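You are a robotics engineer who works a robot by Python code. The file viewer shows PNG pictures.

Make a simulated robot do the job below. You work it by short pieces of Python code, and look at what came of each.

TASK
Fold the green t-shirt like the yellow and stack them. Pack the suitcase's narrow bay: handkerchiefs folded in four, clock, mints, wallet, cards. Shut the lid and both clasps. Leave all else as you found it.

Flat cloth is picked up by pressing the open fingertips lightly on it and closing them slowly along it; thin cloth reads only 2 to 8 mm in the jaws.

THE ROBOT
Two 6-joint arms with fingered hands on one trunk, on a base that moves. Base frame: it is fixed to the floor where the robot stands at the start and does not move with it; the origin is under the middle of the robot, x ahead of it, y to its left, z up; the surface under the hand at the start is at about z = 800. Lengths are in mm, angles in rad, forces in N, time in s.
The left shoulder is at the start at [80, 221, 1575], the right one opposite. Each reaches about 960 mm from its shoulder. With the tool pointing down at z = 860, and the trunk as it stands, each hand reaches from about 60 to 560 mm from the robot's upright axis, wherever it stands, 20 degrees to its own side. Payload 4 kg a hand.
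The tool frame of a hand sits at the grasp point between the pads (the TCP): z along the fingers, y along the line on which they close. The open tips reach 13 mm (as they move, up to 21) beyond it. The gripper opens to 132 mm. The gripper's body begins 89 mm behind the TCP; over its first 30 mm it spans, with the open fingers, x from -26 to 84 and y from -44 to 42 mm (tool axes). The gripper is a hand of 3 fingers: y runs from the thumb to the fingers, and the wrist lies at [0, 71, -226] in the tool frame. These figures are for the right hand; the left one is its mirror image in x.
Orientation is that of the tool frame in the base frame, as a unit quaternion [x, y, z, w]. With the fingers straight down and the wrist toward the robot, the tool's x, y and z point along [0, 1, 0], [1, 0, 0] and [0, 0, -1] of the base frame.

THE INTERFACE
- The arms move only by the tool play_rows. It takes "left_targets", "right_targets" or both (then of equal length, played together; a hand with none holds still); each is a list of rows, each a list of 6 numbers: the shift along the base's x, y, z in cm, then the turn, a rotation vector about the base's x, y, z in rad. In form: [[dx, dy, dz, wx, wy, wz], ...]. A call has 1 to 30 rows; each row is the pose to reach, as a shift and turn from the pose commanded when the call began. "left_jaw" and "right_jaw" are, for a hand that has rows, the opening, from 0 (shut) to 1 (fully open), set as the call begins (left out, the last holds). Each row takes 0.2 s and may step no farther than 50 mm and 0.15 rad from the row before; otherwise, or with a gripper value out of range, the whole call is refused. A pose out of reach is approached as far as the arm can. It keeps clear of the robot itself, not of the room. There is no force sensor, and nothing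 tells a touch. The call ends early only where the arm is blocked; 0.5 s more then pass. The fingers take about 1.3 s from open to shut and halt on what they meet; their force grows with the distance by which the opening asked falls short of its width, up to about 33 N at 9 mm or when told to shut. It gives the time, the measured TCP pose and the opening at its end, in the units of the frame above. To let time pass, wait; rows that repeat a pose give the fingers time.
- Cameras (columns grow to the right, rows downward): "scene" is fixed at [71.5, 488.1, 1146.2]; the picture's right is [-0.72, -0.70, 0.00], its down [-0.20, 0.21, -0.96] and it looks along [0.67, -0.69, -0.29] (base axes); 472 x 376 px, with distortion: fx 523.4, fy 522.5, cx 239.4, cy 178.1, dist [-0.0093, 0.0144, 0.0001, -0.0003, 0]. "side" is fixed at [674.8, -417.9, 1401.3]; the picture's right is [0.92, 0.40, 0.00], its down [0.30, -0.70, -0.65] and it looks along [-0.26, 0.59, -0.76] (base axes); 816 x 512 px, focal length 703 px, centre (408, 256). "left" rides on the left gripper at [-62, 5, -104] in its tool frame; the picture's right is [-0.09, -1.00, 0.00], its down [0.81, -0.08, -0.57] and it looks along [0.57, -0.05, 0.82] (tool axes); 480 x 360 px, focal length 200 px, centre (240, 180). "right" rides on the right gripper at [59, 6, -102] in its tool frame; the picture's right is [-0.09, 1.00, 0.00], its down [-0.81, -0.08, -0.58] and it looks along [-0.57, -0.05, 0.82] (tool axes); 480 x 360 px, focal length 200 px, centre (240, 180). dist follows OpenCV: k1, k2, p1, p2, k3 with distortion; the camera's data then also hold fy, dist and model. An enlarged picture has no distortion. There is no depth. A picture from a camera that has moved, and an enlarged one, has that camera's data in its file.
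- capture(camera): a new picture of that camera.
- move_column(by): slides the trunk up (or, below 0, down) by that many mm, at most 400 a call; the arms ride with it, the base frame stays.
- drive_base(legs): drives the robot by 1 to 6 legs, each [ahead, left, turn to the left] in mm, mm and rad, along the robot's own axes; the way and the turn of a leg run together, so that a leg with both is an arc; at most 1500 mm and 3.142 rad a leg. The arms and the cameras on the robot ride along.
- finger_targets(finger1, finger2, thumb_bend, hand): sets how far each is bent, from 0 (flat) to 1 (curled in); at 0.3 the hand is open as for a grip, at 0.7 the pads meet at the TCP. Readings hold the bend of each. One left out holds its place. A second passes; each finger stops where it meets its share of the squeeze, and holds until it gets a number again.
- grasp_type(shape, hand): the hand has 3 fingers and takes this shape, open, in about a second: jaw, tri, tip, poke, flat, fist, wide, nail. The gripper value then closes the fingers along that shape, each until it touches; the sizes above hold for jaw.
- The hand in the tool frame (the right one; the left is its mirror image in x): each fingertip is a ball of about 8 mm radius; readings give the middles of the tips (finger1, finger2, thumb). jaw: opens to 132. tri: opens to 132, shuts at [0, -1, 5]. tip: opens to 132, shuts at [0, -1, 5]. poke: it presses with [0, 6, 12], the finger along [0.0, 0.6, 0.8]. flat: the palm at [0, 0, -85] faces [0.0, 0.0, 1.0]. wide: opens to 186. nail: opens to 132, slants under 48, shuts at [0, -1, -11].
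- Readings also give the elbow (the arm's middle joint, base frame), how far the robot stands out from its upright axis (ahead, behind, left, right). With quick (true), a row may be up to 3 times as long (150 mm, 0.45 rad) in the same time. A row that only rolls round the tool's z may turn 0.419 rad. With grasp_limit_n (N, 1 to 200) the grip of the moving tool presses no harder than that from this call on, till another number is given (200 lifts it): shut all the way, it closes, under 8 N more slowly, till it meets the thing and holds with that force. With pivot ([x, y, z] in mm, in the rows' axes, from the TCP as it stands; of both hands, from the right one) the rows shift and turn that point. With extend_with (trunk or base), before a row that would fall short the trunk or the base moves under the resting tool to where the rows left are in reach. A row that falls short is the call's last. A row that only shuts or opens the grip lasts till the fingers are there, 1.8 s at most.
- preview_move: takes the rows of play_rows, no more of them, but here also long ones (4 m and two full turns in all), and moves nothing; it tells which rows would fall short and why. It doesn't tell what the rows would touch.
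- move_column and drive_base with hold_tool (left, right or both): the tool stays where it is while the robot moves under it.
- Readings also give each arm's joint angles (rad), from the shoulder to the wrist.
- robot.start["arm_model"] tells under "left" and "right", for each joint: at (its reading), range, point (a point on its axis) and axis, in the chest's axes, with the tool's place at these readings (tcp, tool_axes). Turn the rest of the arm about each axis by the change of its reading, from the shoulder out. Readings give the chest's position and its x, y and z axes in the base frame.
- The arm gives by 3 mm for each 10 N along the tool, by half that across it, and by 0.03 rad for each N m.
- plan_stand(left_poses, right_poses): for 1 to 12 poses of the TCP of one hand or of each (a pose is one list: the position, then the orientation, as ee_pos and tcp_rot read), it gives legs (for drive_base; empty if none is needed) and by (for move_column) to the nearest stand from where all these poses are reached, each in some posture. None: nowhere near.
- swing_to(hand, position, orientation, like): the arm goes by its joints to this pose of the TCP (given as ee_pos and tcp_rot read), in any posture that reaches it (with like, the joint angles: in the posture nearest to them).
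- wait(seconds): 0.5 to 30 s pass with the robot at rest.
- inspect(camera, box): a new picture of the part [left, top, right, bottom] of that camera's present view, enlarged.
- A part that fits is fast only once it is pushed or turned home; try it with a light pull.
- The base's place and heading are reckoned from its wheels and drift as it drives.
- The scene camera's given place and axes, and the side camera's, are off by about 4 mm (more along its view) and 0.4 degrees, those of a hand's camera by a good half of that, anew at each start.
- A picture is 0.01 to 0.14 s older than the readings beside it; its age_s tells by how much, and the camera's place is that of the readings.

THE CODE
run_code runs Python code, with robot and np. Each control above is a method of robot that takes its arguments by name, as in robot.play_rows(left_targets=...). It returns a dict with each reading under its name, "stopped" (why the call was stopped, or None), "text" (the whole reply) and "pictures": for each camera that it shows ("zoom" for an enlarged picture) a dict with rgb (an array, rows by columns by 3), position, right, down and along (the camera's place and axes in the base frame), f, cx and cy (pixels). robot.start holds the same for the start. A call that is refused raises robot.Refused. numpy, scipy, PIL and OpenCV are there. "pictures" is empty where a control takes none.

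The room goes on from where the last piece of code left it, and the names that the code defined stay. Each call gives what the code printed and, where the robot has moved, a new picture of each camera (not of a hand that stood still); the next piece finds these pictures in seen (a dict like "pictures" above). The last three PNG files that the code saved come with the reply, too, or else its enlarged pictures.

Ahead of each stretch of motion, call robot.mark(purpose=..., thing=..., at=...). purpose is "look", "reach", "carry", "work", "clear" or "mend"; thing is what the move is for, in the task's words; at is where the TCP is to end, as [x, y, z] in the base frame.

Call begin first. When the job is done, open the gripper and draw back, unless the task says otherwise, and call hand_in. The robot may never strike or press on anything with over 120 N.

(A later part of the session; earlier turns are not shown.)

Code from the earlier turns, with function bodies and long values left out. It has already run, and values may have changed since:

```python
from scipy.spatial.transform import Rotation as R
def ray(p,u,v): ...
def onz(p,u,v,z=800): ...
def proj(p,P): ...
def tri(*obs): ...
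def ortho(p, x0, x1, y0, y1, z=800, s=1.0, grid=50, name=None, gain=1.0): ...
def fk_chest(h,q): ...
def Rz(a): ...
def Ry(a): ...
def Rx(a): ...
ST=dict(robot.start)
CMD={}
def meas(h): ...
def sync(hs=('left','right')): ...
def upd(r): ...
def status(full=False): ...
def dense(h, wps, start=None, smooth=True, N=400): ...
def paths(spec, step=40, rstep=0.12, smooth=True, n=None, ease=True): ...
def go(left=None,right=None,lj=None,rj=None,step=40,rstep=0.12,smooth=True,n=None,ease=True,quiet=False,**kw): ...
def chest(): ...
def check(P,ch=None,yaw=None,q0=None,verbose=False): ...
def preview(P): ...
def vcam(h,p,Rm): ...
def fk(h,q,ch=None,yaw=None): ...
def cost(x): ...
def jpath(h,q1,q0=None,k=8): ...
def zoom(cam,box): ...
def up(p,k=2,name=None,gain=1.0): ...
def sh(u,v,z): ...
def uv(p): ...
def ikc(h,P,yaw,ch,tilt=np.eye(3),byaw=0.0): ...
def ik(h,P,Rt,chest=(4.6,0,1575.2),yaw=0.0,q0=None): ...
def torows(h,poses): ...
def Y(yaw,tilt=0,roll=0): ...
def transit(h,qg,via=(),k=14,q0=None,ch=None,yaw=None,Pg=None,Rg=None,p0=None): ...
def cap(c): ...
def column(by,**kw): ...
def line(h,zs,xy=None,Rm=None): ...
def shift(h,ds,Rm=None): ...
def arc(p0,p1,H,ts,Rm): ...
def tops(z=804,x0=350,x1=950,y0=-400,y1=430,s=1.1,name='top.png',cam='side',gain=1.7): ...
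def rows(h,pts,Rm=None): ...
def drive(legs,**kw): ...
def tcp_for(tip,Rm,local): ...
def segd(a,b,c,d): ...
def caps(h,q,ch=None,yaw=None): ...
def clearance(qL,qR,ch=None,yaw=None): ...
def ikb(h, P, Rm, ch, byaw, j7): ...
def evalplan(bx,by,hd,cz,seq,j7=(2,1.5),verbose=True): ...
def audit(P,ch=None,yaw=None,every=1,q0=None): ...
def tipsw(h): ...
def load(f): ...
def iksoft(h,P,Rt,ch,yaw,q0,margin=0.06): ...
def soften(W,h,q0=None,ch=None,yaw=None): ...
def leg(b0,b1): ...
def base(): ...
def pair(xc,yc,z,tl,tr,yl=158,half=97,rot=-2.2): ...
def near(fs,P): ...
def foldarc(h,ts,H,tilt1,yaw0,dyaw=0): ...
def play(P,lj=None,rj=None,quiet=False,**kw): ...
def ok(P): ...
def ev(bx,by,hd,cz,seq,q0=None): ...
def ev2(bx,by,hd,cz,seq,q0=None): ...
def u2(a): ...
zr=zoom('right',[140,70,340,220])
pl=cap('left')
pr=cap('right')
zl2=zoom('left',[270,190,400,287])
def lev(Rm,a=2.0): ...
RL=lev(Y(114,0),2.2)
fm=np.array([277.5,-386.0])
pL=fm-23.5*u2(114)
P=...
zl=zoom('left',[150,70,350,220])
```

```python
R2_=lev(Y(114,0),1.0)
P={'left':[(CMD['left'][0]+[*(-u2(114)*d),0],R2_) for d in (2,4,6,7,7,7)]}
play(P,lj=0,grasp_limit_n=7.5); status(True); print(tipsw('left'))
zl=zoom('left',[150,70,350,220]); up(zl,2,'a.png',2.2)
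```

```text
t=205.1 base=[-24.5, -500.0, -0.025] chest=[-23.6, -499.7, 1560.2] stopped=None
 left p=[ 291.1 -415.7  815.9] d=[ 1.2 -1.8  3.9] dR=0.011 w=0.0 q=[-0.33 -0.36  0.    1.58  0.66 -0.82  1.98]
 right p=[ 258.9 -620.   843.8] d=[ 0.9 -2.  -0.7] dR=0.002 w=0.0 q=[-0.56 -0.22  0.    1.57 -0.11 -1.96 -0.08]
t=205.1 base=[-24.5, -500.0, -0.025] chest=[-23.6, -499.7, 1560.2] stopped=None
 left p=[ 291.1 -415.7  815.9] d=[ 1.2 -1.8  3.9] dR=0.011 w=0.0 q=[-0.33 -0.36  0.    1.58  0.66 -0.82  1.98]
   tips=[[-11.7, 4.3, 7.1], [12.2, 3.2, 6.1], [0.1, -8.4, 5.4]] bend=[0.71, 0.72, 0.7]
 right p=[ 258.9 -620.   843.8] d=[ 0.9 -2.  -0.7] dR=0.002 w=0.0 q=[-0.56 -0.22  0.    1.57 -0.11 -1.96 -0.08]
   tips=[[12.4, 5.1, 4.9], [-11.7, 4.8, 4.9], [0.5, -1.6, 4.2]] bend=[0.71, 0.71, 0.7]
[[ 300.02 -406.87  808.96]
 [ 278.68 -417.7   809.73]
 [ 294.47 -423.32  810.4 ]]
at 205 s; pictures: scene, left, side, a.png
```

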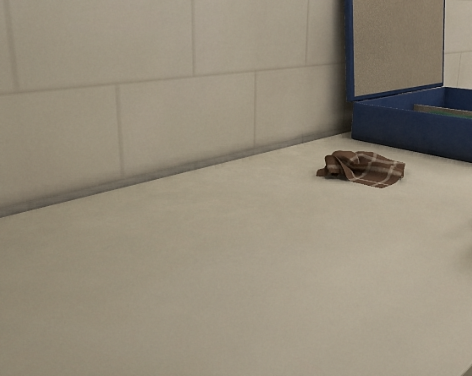

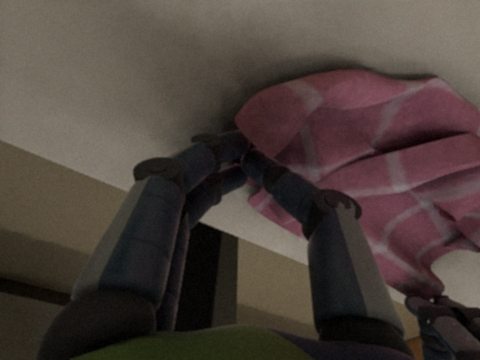

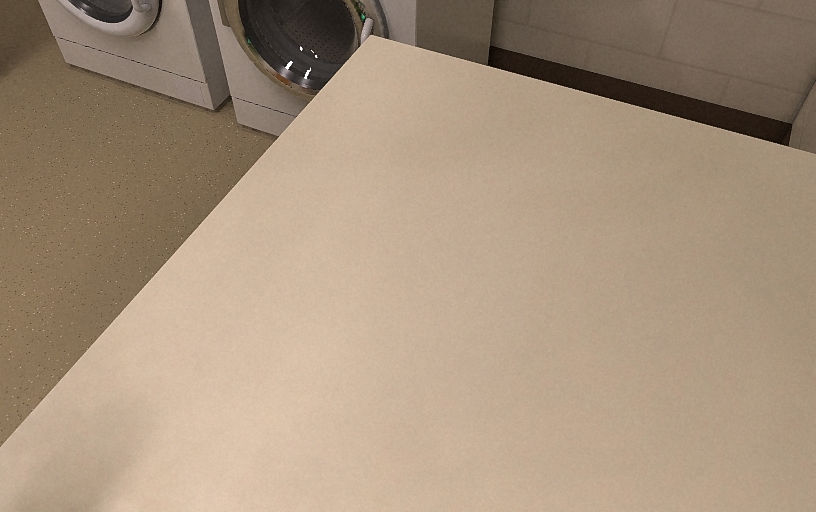

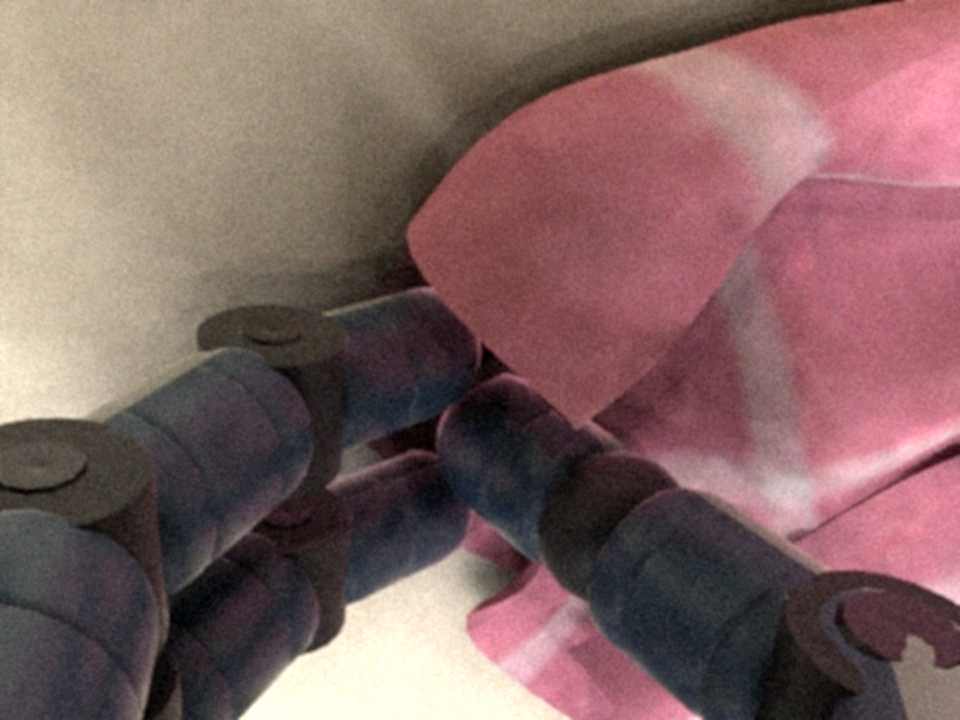

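```python
robot.mark(purpose='work',thing='pink handkerchief',at=[298,-405,850])
P={'left':shift('left',[(0,0,5),(1,1,13),(4,4,24),(8,8,36)],Y(116,0))}
play(P); status(True)
zl=zoom('left',[130,50,390,245]); up(zl,2,'a.png',2.2)
pr=cap('right'); up(pr,2,'b.png',1.3)
```

```text
t=206.5 base=[-24.5, -500.0, -0.025] chest=[-22.9, -499.5, 1560.0] stopped=None
 left p=[ 298.2 -406.9  848.1] d=[ 0.3 -1.   0.1] dR=0.005 w=0.0 q=[-0.27 -0.39  0.    1.7   0.64 -0.9   2.02]
 right p=[ 259.3 -620.   843.8] d=[ 1.3 -2.  -0.7] dR=0.004 w=0.0 q=[-0.56 -0.22  0.    1.57 -0.11 -1.96 -0.08]
t=206.5 base=[-24.5, -500.0, -0.025] chest=[-22.9, -499.5, 1560.0] stopped=None
 left p=[ 298.2 -406.9  848.1] d=[ 0.3 -1.   0.1] dR=0.005 w=0.0 q=[-0.27 -0.39  0.    1.7   0.64 -0.9   2.02]
   tips=[[-11.8, 4.4, 6.3], [11.3, 0.5, 5.3], [-0.7, -7.1, 4.5]] bend=[0.71, 0.73, 0.7]
 right p=[ 259.3 -620.   843.8] d=[ 1.3 -2.  -0.7] dR=0.004 w=0.0 q=[-0.56 -0.22  0.    1.57 -0.11 -1.96 -0.08]
   tips=[[12.4, 5.1, 4.9], [-11.7, 4.8, 4.9], [0.5, -1.6, 4.2]] bend=[0.71, 0.71, 0.7]
at 208 s; pictures: scene, left, side, a.png, b.png
```

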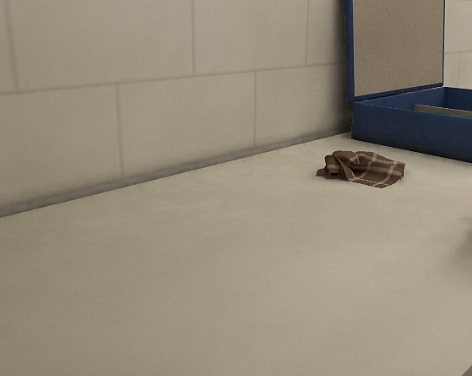

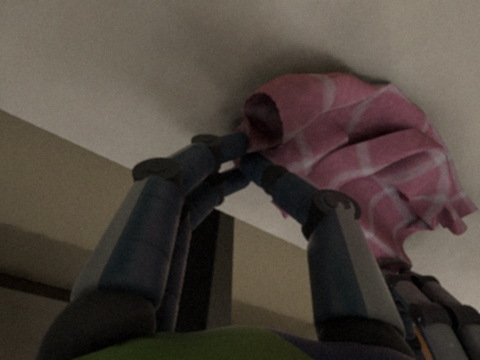

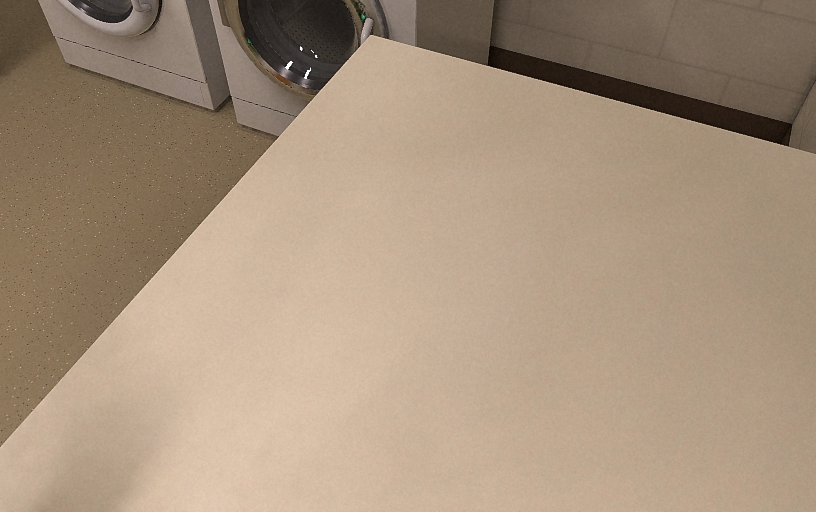

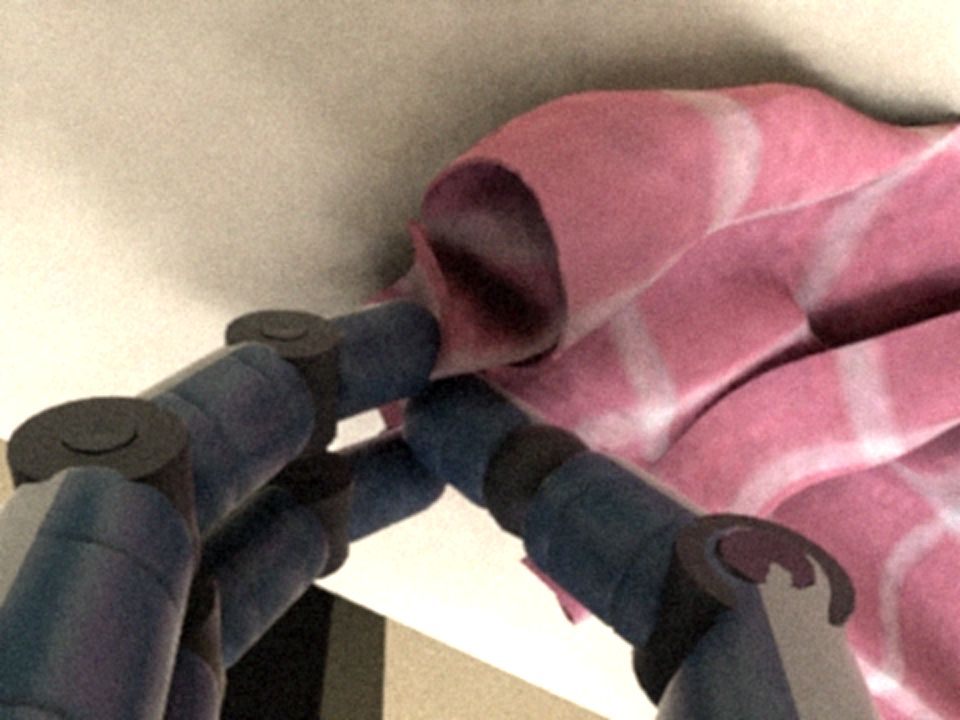

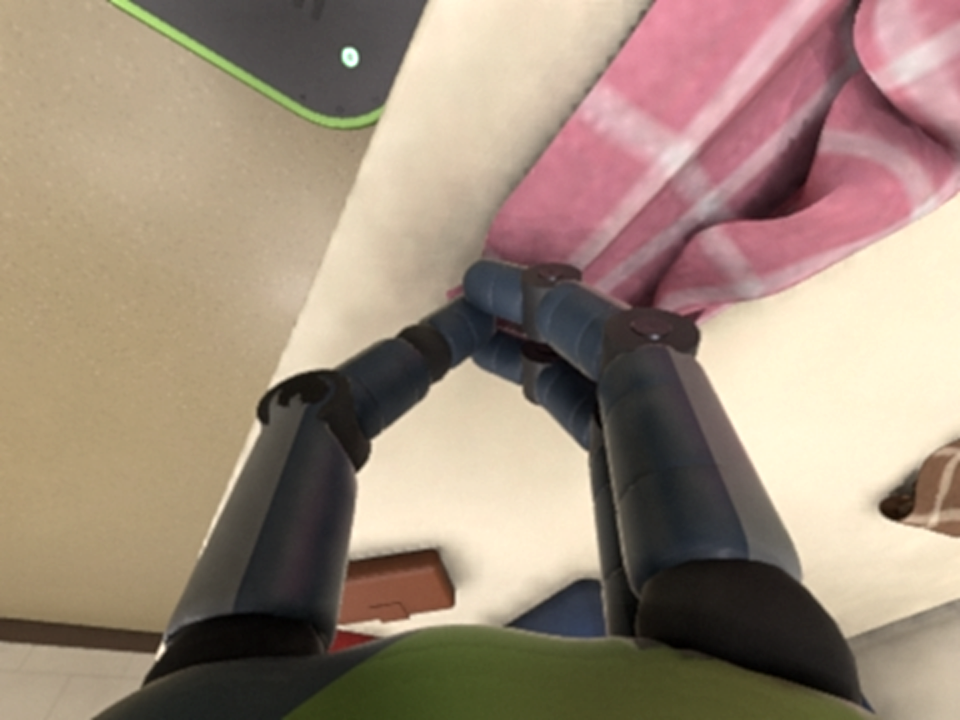

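```python
def pair(mid,phi,D,z,yl,yr,tl=0,tr=0):
    d=u2(90+phi)*D/2; m=np.array(mid,float)
    return (np.array([*(m+d),z]),Y(yl+phi,tl)),(np.array([*(m-d),z]),Y(yr+phi,tr))
def pw(lst):
    L=[pair(*a) for a in lst]; return {'left':[l[0] for l in L],'right':[l[1] for l in L]}
W=pw([((300,-512),-14,210,900,126,46,0,18),((340,-508),-28,210,990,126,46,4,30),((385,-502),-50,210,1070,126,46,10,36)])
P=paths(W,step=32,rstep=0.12); audit(P,every=2)
if ok(P):
    robot.mark(purpose='work',thing='pink handkerchief',at=[*map(float,W['left'][-1][0])])
    play(P); status(True)
    pl=cap('left'); pr=cap('right'); up(pl,2,'a.png',2.2); up(pr,2,'b.png',1.3)
```

```text
0  l [ 306. -407.  864.] z[ 0.  0. -1.] e0 dq0.07 low894 | r [ 264. -617.  862.] z[ 0.2  0.  -1. ] e0 dq0.08 low887 | (79, 'neck-wrist')
2  l [ 337. -411.  918.] z[ 0.  0. -1.] e0 dq0.10 low948 | r [ 278. -612.  918.] z[ 0.3  0.  -0.9] e0 dq0.11 low935 | (94, 'neck-wrist')
4  l [ 372. -414.  969.] z[ 0.1  0.  -1. ] e0 dq0.10 low998 | r [ 287. -605.  969.] z[ 0.5  0.  -0.9] e0 dq0.09 low979 | (114, 'wrist-wrist')
6  l [ 412. -419. 1016.] z[ 0.1  0.  -1. ] e0 dq0.10 low1046 | r [ 295. -593. 1016.] z[ 0.5  0.  -0.8] e0 dq0.10 low1022 | (122, 'fing-fing')
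8  l [ 454. -431. 1060.] z[ 0.2  0.  -1. ] e0 dq0.09 low1088 | r [ 303. -575. 1060.] z[ 0.6  0.  -0.8] e0 dq0.12 low1061 | (126, 'fing-fing')
9  l [ 465. -435. 1070.] z[ 0.2  0.  -1. ] e0 dq0.04 low1098 | r [ 305. -569. 1070.] z[ 0.6 -0.  -0.8] e0 dq0.06 low1071 | (121, 'fore-cam')
t=210.2 base=[-24.5, -500.0, -0.025] chest=[-22.3, -499.9, 1560.1] stopped=None
 left p=[ 465.3 -436.  1070.7] d=[-0.1 -1.5  0.7] dR=0.005 w=0.0 q=[-0.2   0.07  0.    1.93  0.68 -1.79  1.72]
 right p=[ 305.4 -572.3 1069.5] d=[ 0.8 -2.8 -0.5] dR=0.008 w=0.0 q=[-0.7  -0.37  0.    2.34  0.09 -2.    0.76]
t=210.2 base=[-24.5, -500.0, -0.025] chest=[-22.3, -499.9, 1560.1] stopped=None
 left p=[ 465.3 -436.  1070.7] d=[-0.1 -1.5  0.7] dR=0.005 w=0.0 q=[-0.2   0.07  0.    1.93  0.68 -1.79  1.72]
   tips=[[-11.8, 4.4, 6.3], [12.0, 0.8, 5.0], [-0.7, -7.1, 4.5]] bend=[0.71, 0.73, 0.7]
 right p=[ 305.4 -572.3 1069.5] d=[ 0.8 -2.8 -0.5] dR=0.008 w=0.0 q=[-0.7  -0.37  0.    2.34  0.09 -2.    0.76]
   tips=[[11.7, 4.5, 4.4], [-12.3, 4.1, 5.2], [-0.2, -2.9, 3.6]] bend=[0.72, 0.72, 0.7]
at 211 s; pictures: scene, right, left, side, a.png, b.png
```

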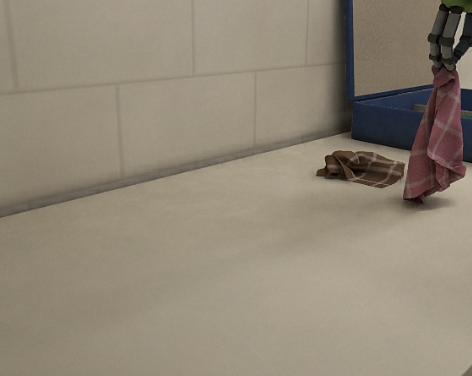

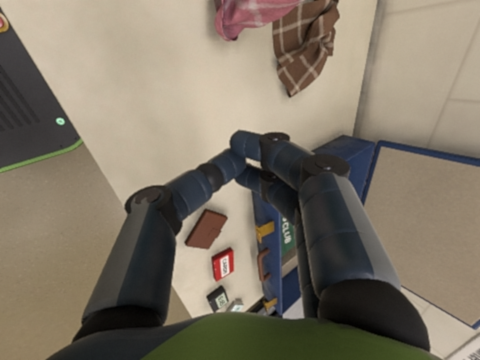

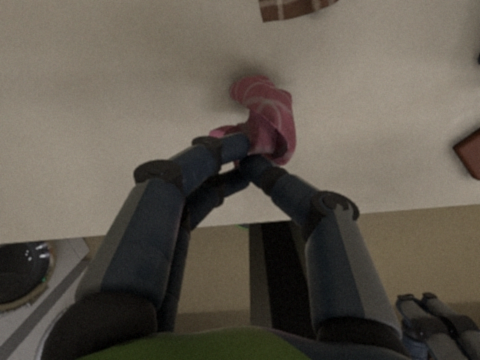

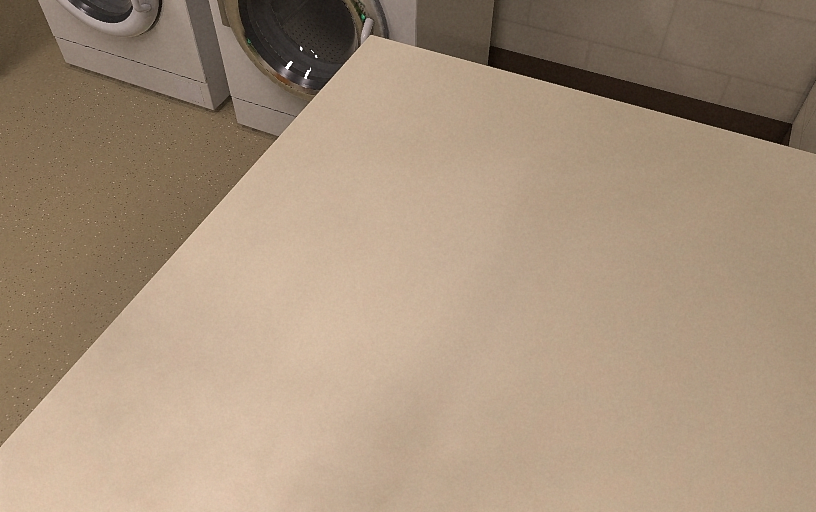

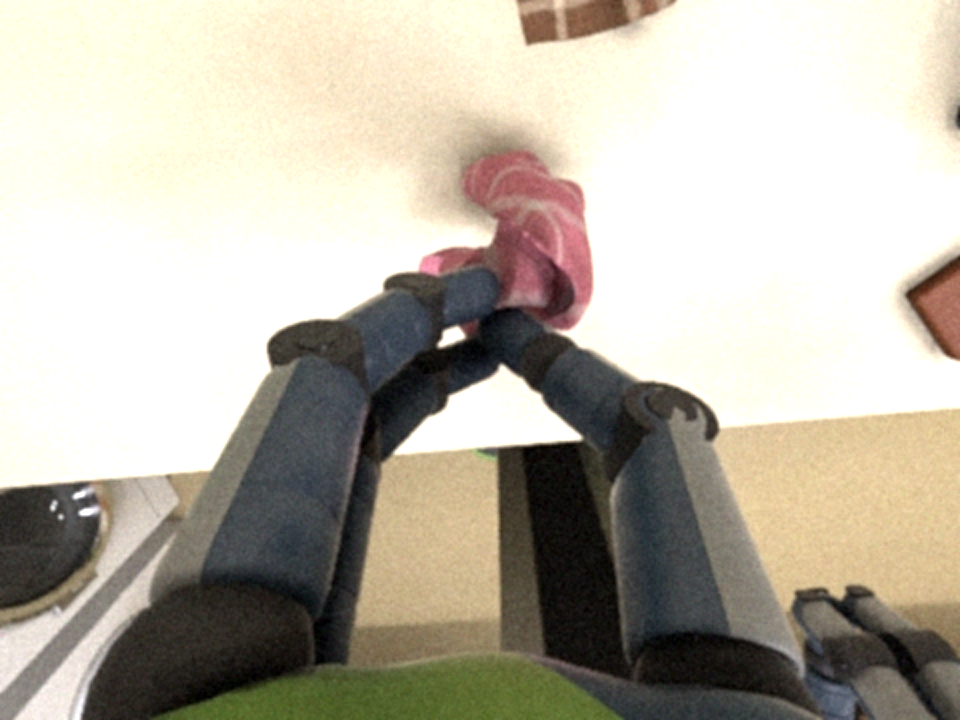

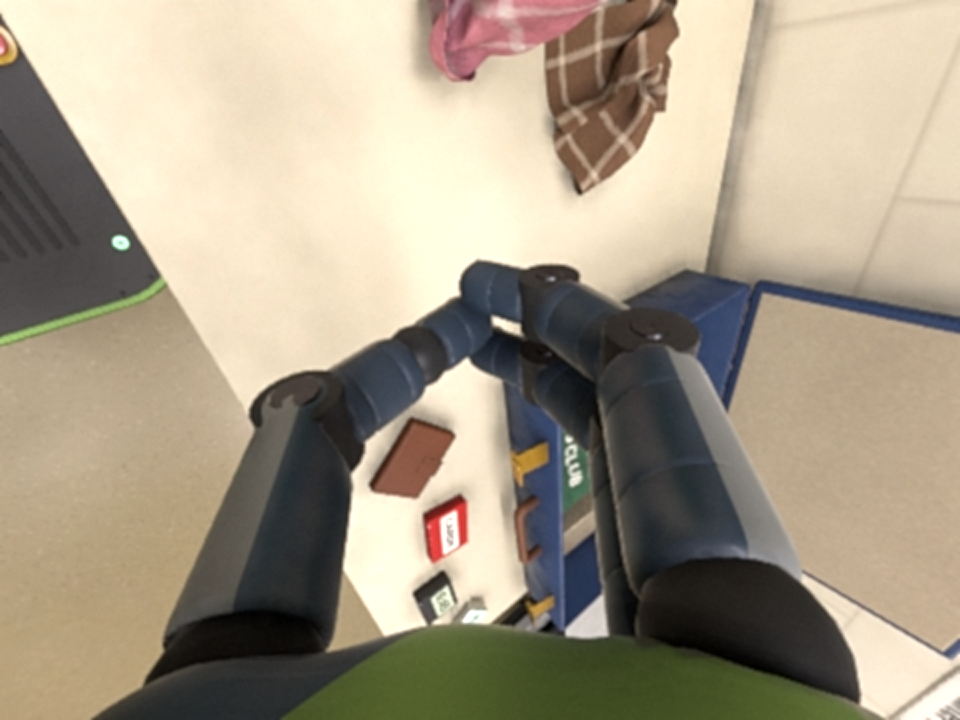

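```python
zs=zoom('scene',[352,40,472,220]); print(zs['rgb'].shape); up(zs,2,'a.png',1.6)
zl=zoom('left',[190,60,330,180]); up(zl,2,'b.png',2.2)
zr=zoom('right',[190,0,340,100]); up(zr,2,'c.png',1.3)
```

```text
(376, 472, 3)
at 212 s; pictures: a.png, b.png, c.png
```

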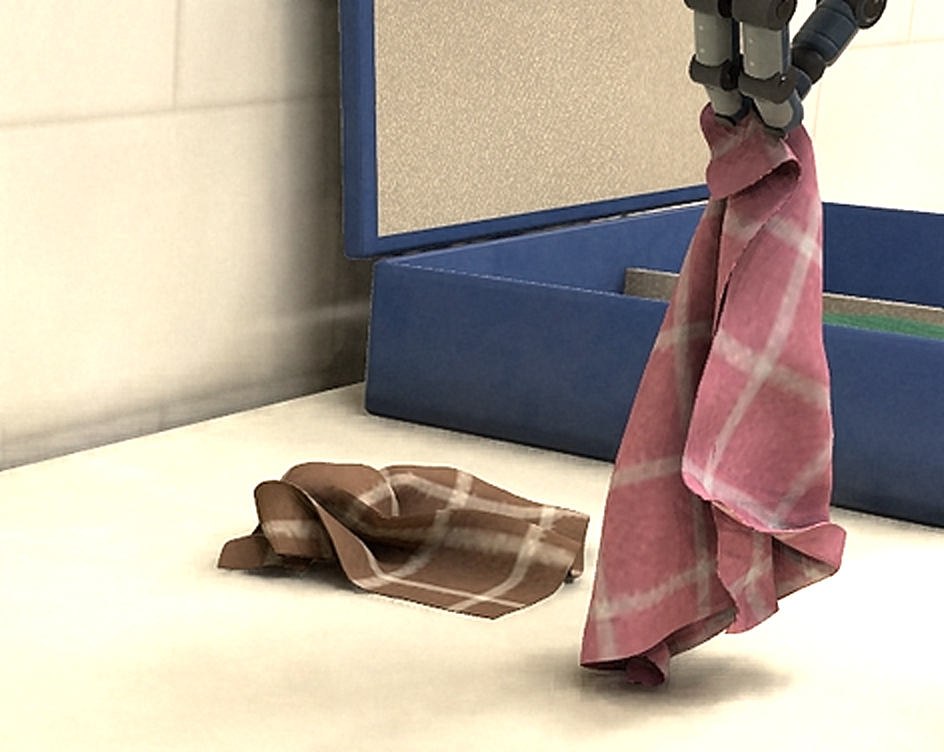

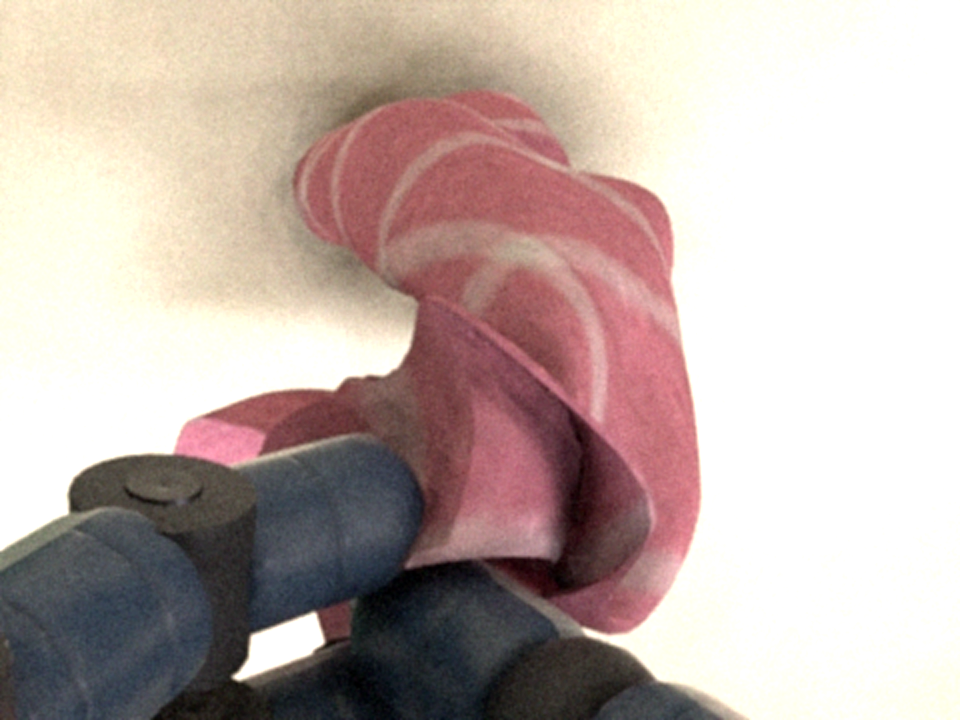

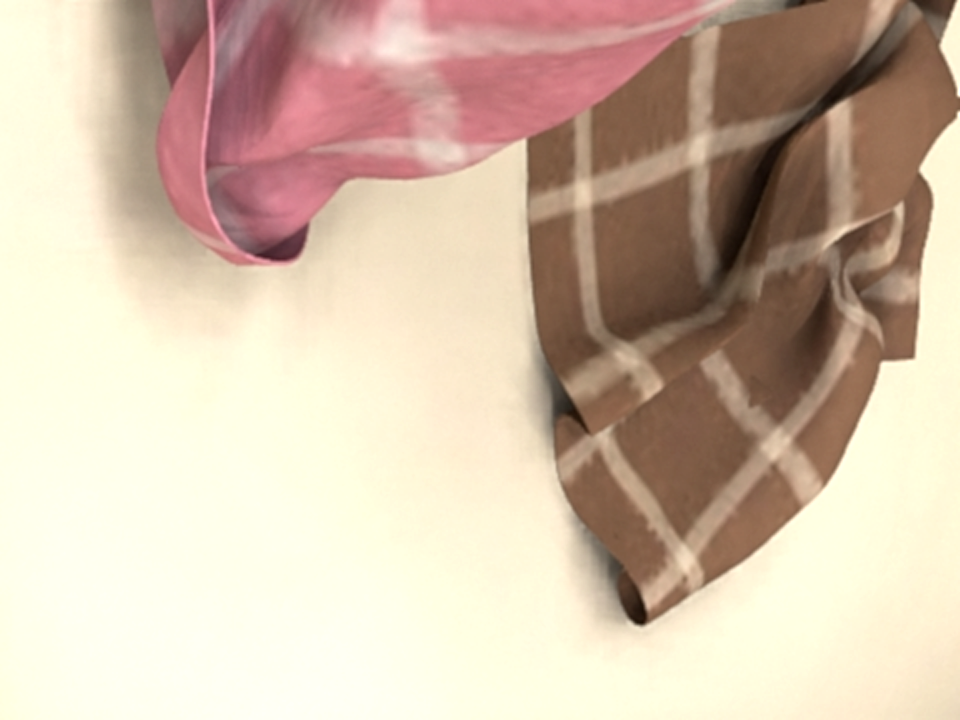

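```python
zs2=zoom('scene',[393,145,472,208]); up(zs2,2,'a.png',1.7)
zs3=zoom('scene',[393,60,472,123]); up(zs3,2,'b.png',1.7)
zs4=zoom('scene',[393,100,472,163]); up(zs4,2,'c.png',1.7)
print(proj(zs2,[[465,-436,z] for z in (800,820,850,880)])[0]*2)
```

```text
[[440.69 759.51]
 [454.04 641.35]
 [474.37 461.48]
 [495.07 278.38]]
at 212 s; pictures: a.png, b.png, c.png
```

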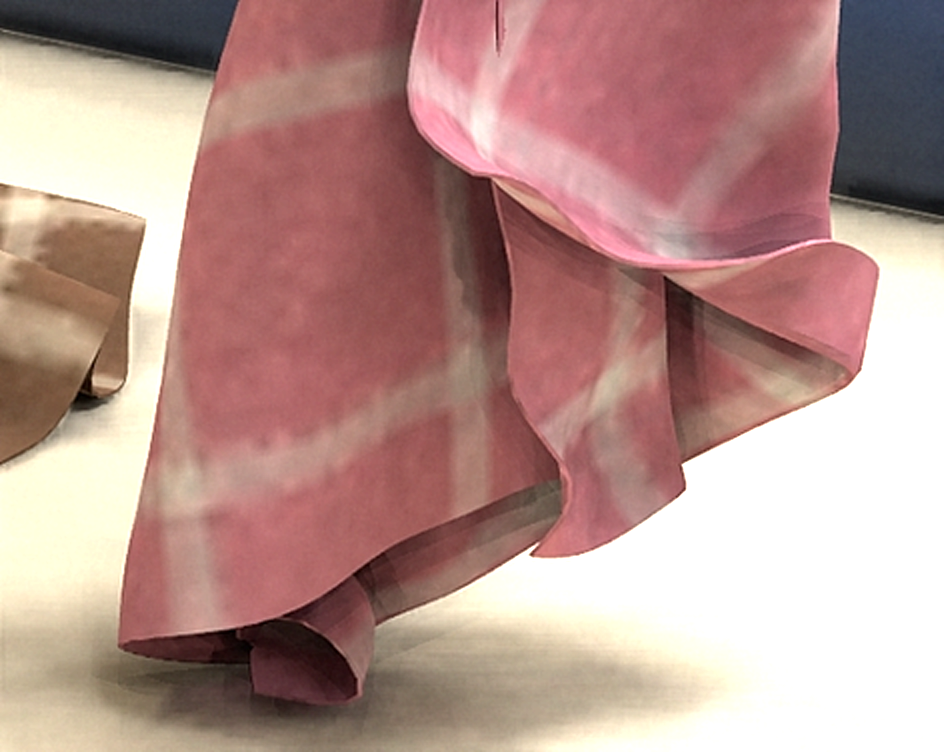

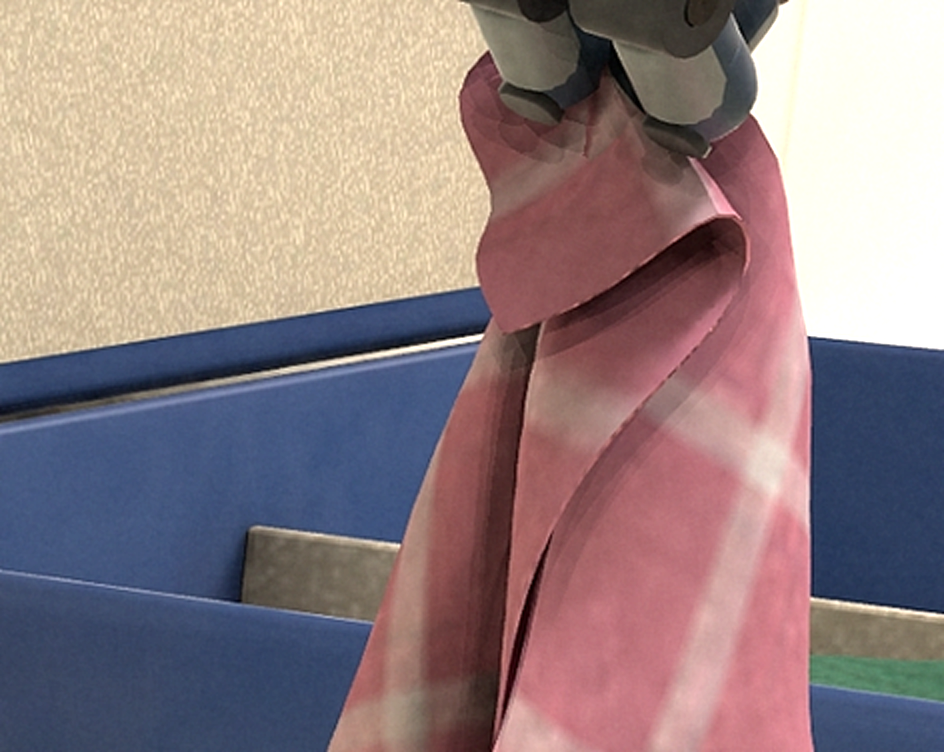

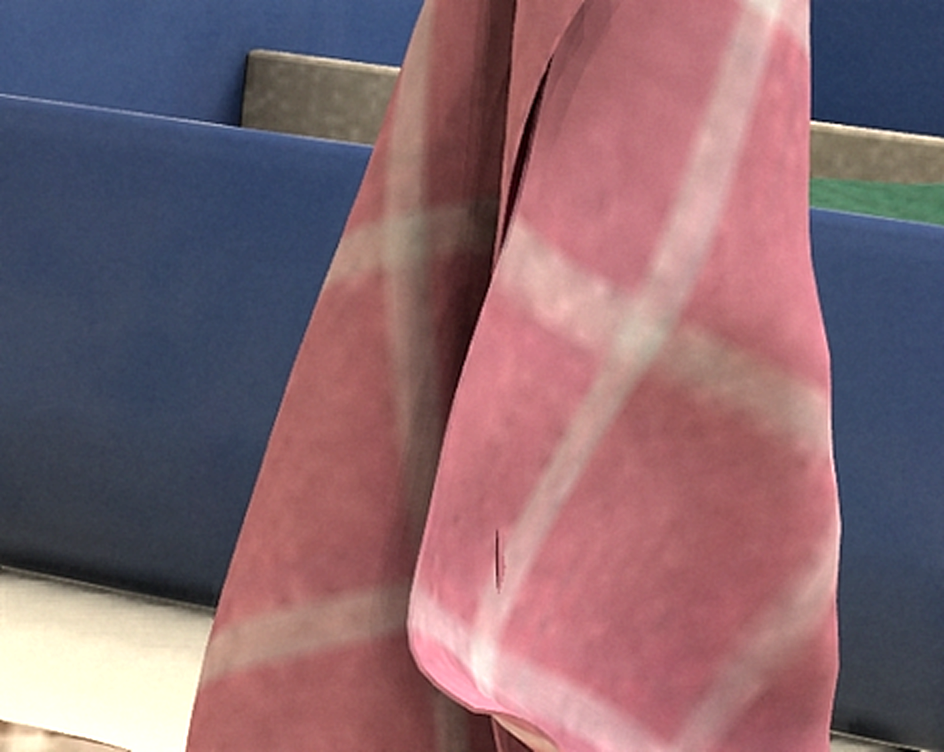

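```python
def camlook(h,campos,target,tipdir_hint):
    # tool pose whose hand camera sits at campos and looks at target; the tool's z leans toward tipdir_hint
    sx=1 if h=='right' else -1
    a_t=np.array([-0.57*sx,-0.05,0.82]); a_t/=np.linalg.norm(a_t); z_t=np.array([0,0,1.])
    a=np.array(target,float)-np.array(campos,float); a/=np.linalg.norm(a)
    Rm=R.align_vectors([a,np.array(tipdir_hint,float)/np.linalg.norm(tipdir_hint)],[a_t,z_t],weights=[1000,1])[0].as_matrix()
    c_t=np.array([59,6,-102.]) if h=='right' else np.array([-62,5,-104.])
    return np.array(campos,float)-Rm@c_t,Rm
c,yw=chest(); qr=np.array(ST['right_joint angles']); ql=np.array(ST['left_joint angles'])
qL,e=ik('left',(490,-400,1170),Y(145,10),c,yw,ql+[0,0,0,0,0,0,1]); print(qL,e)
for cp,hint in [((270,-520,1070),(1,0.8,0)),((290,-560,1060),(1,1,0)),((300,-580,1080),(1,1,0)),((280,-560,1060),(0.3,1,-0.5))]:
    p,Rm=camlook('right',cp,(460,-405,930),hint); q,e=ik('right',p,Rm,c,yw,qr); print(np.round(p),np.round(Rm[:,2],2),np.round(Rm[:,1],2),np.round(q,2),round(e),clearance(qL,q))
```

```text
[-0.2   0.06  0.    2.22  0.21 -1.46  2.79] 3.1530302318474307e-13
[ 358. -463. 1015.] [0.78 0.63 0.03] [ 0.6  -0.75  0.29] [-0.38 -0.4   0.    1.55  1.65 -0.99 -0.64] 0 (169, 'tip-tip')
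[ 368. -487. 1011.] [0.7  0.71 0.09] [ 0.69 -0.7   0.17] [-0.15 -0.3   0.    1.4   1.64 -1.36 -0.66] 0 (175, 'tip-tip')
[ 371. -503. 1025.] [0.71 0.7  0.04] [ 0.7  -0.71  0.02] [-0.08 -0.32  0.    1.47  1.65 -1.45 -0.47] 0 (170, 'tip-tip')
[ 351. -486. 1003.] [ 0.17  0.9  -0.41] [0.26 0.36 0.9 ] [-0.23 -0.24  0.    1.83  0.47 -1.54 -1.06] 0 (171, 'tip-fing')
at 212 s; pictures: none, as the robot has not moved
```

```python
p,Rm=camlook('right',(285,-565,1065),(460,-405,935),(1,1,-0.1)); qR,e=ik('right',p,Rm,c,yw,qr)
Wr=transit('right',qR,k=6,Pg=p,Rg=Rm); Wl=transit('left',qL,k=6,Pg=(490,-400,1170),Rg=Y(145,10))
P=paths({'left':Wl,'right':Wr},step=35,rstep=0.13); audit(P,every=3)
if ok(P):
    robot.mark(purpose='mend',thing='pink handkerchief',at=[*map(float,p)])
    play(P,rj=0.35); 
    pl=cap('left'); pr=cap('right'); zs=zoom('scene',[332,20,472,200]); up(zs,2,'a.png',1.6); up(pr,2,'b.png',1.3); up(pl,2,'c.png',2.2)
```

```text
0  l [ 467. -433. 1074.] z[ 0.2  0.  -1. ] e0 dq0.04 low1102 | r [ 307. -566. 1068.] z[ 0.6  0.1 -0.8] e0 dq0.06 low1069 | (123, 'fore-cam')
3  l [ 472. -425. 1096.] z[ 0.2  0.1 -1. ] e0 dq0.08 low1123 | r [ 320. -549. 1056.] z[ 0.5  0.4 -0.8] e0 dq0.11 low1057 | (135, 'fing-fing')
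6  l [ 477. -418. 1118.] z[ 0.1  0.1 -1. ] e0 dq0.08 low1128 | r [ 333. -532. 1045.] z[ 0.5  0.6 -0.6] e0 dq0.11 low1036 | (154, 'tip-tip')
9  l [ 482. -411. 1139.] z[ 0.1  0.1 -1. ] e0 dq0.08 low1127 | r [ 345. -515. 1033.] z[ 0.6  0.8 -0.3] e0 dq0.11 low1010 | (159, 'tip-tip')
12  l [ 489. -402. 1165.] z[ 0.2  0.  -1. ] e0 dq0.10 low1126 | r [ 360. -495. 1020.] z[0.7 0.7 0.1] e0 dq0.14 low947 | (171, 'tip-tip')
13  l [ 490. -400. 1170.] z[ 0.2  0.  -1. ] e0 dq0.05 low1126 | r [ 363. -491. 1017.] z[0.7 0.7 0.1] e0 dq0.08 low931 | (175, 'tip-tip')
t=216.1 base=[-24.5, -500.0, -0.025] chest=[-22.1, -499.8, 1560.1] stopped=None
 left p=[ 490.3 -400.9 1170.8] d=[ 0.3 -0.9  0.8] dR=0.010 w=0.0 q=[-0.21  0.04  0.    2.24  0.2  -1.45  2.8 ]
 right p=[ 363.6 -493.  1016.8] d=[ 0.4 -2.  -0.1] dR=0.008 w=45.5 q=[-0.12 -0.33  0.    1.44  1.61 -1.39 -0.66]
at 217 s; pictures: scene, right, left, side, a.png, b.png, c.png
```

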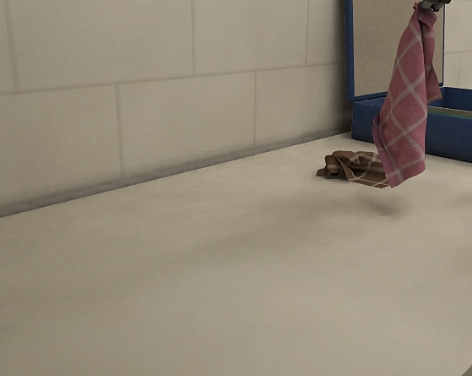

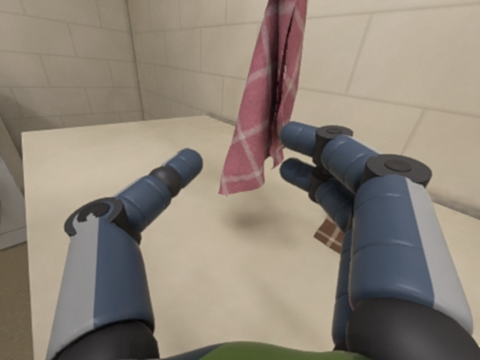

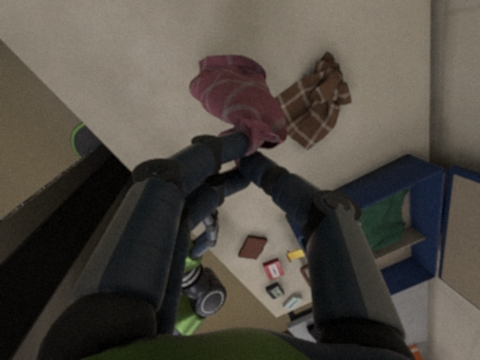

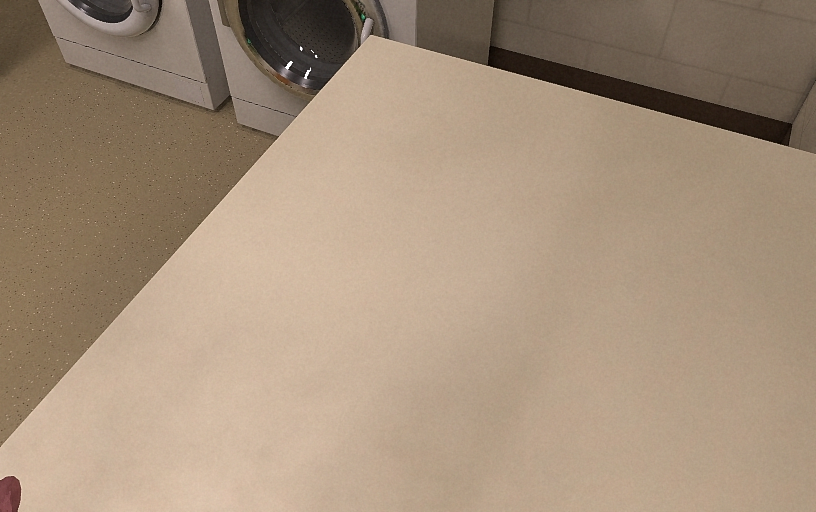

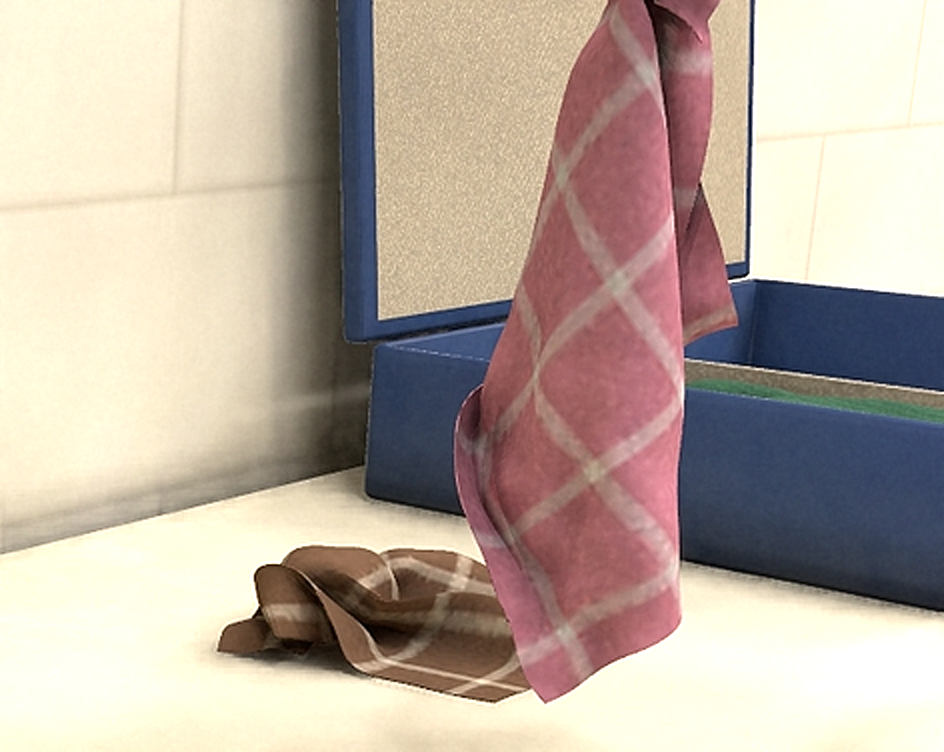

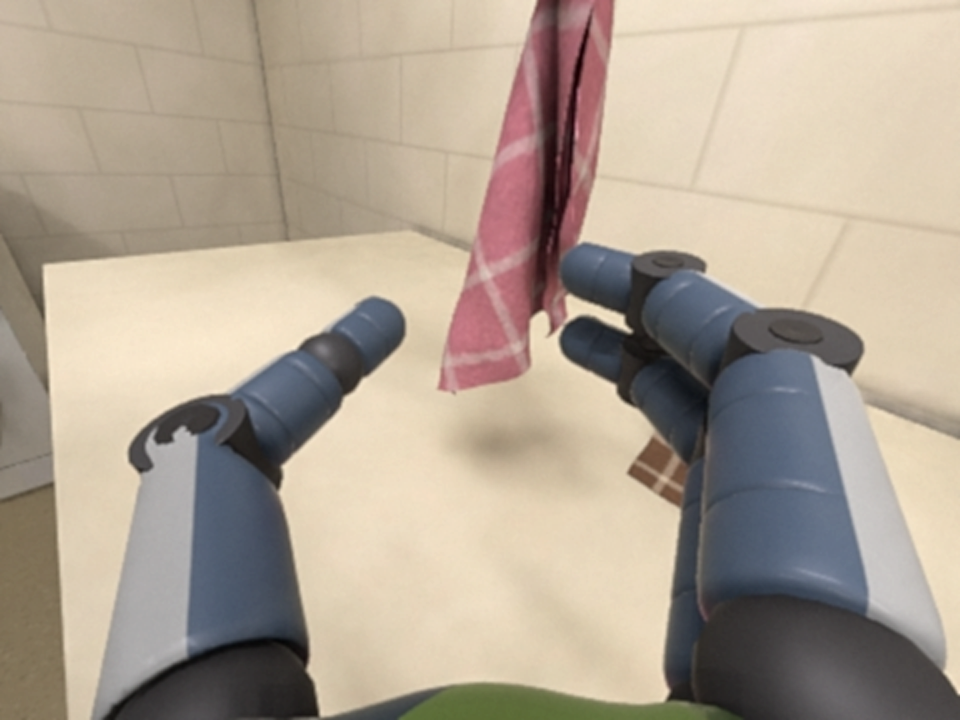

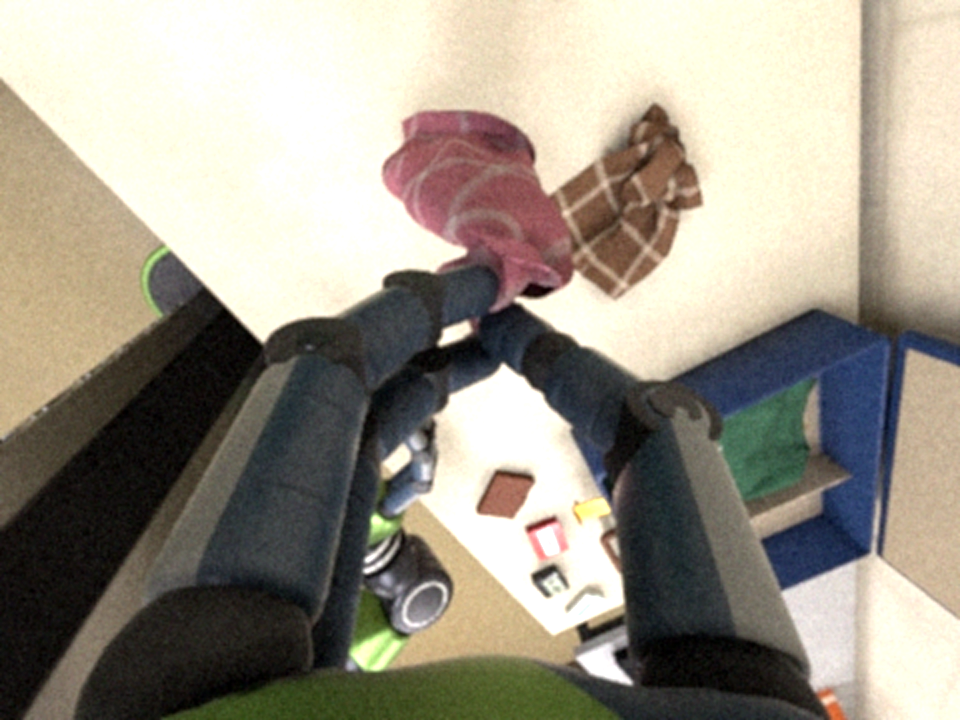

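```python
zr=zoom('right',[200,50,350,185]); up(zr,2,'a.png',1.3)
zs2=zoom('scene',[385,40,472,125]); up(zs2,2,'b.png',1.7)
zr2=zoom('right',[220,0,350,100]); up(zr2,2,'c.png',1.3)
```

```text
at 220 s; pictures: a.png, b.png, c.png
```

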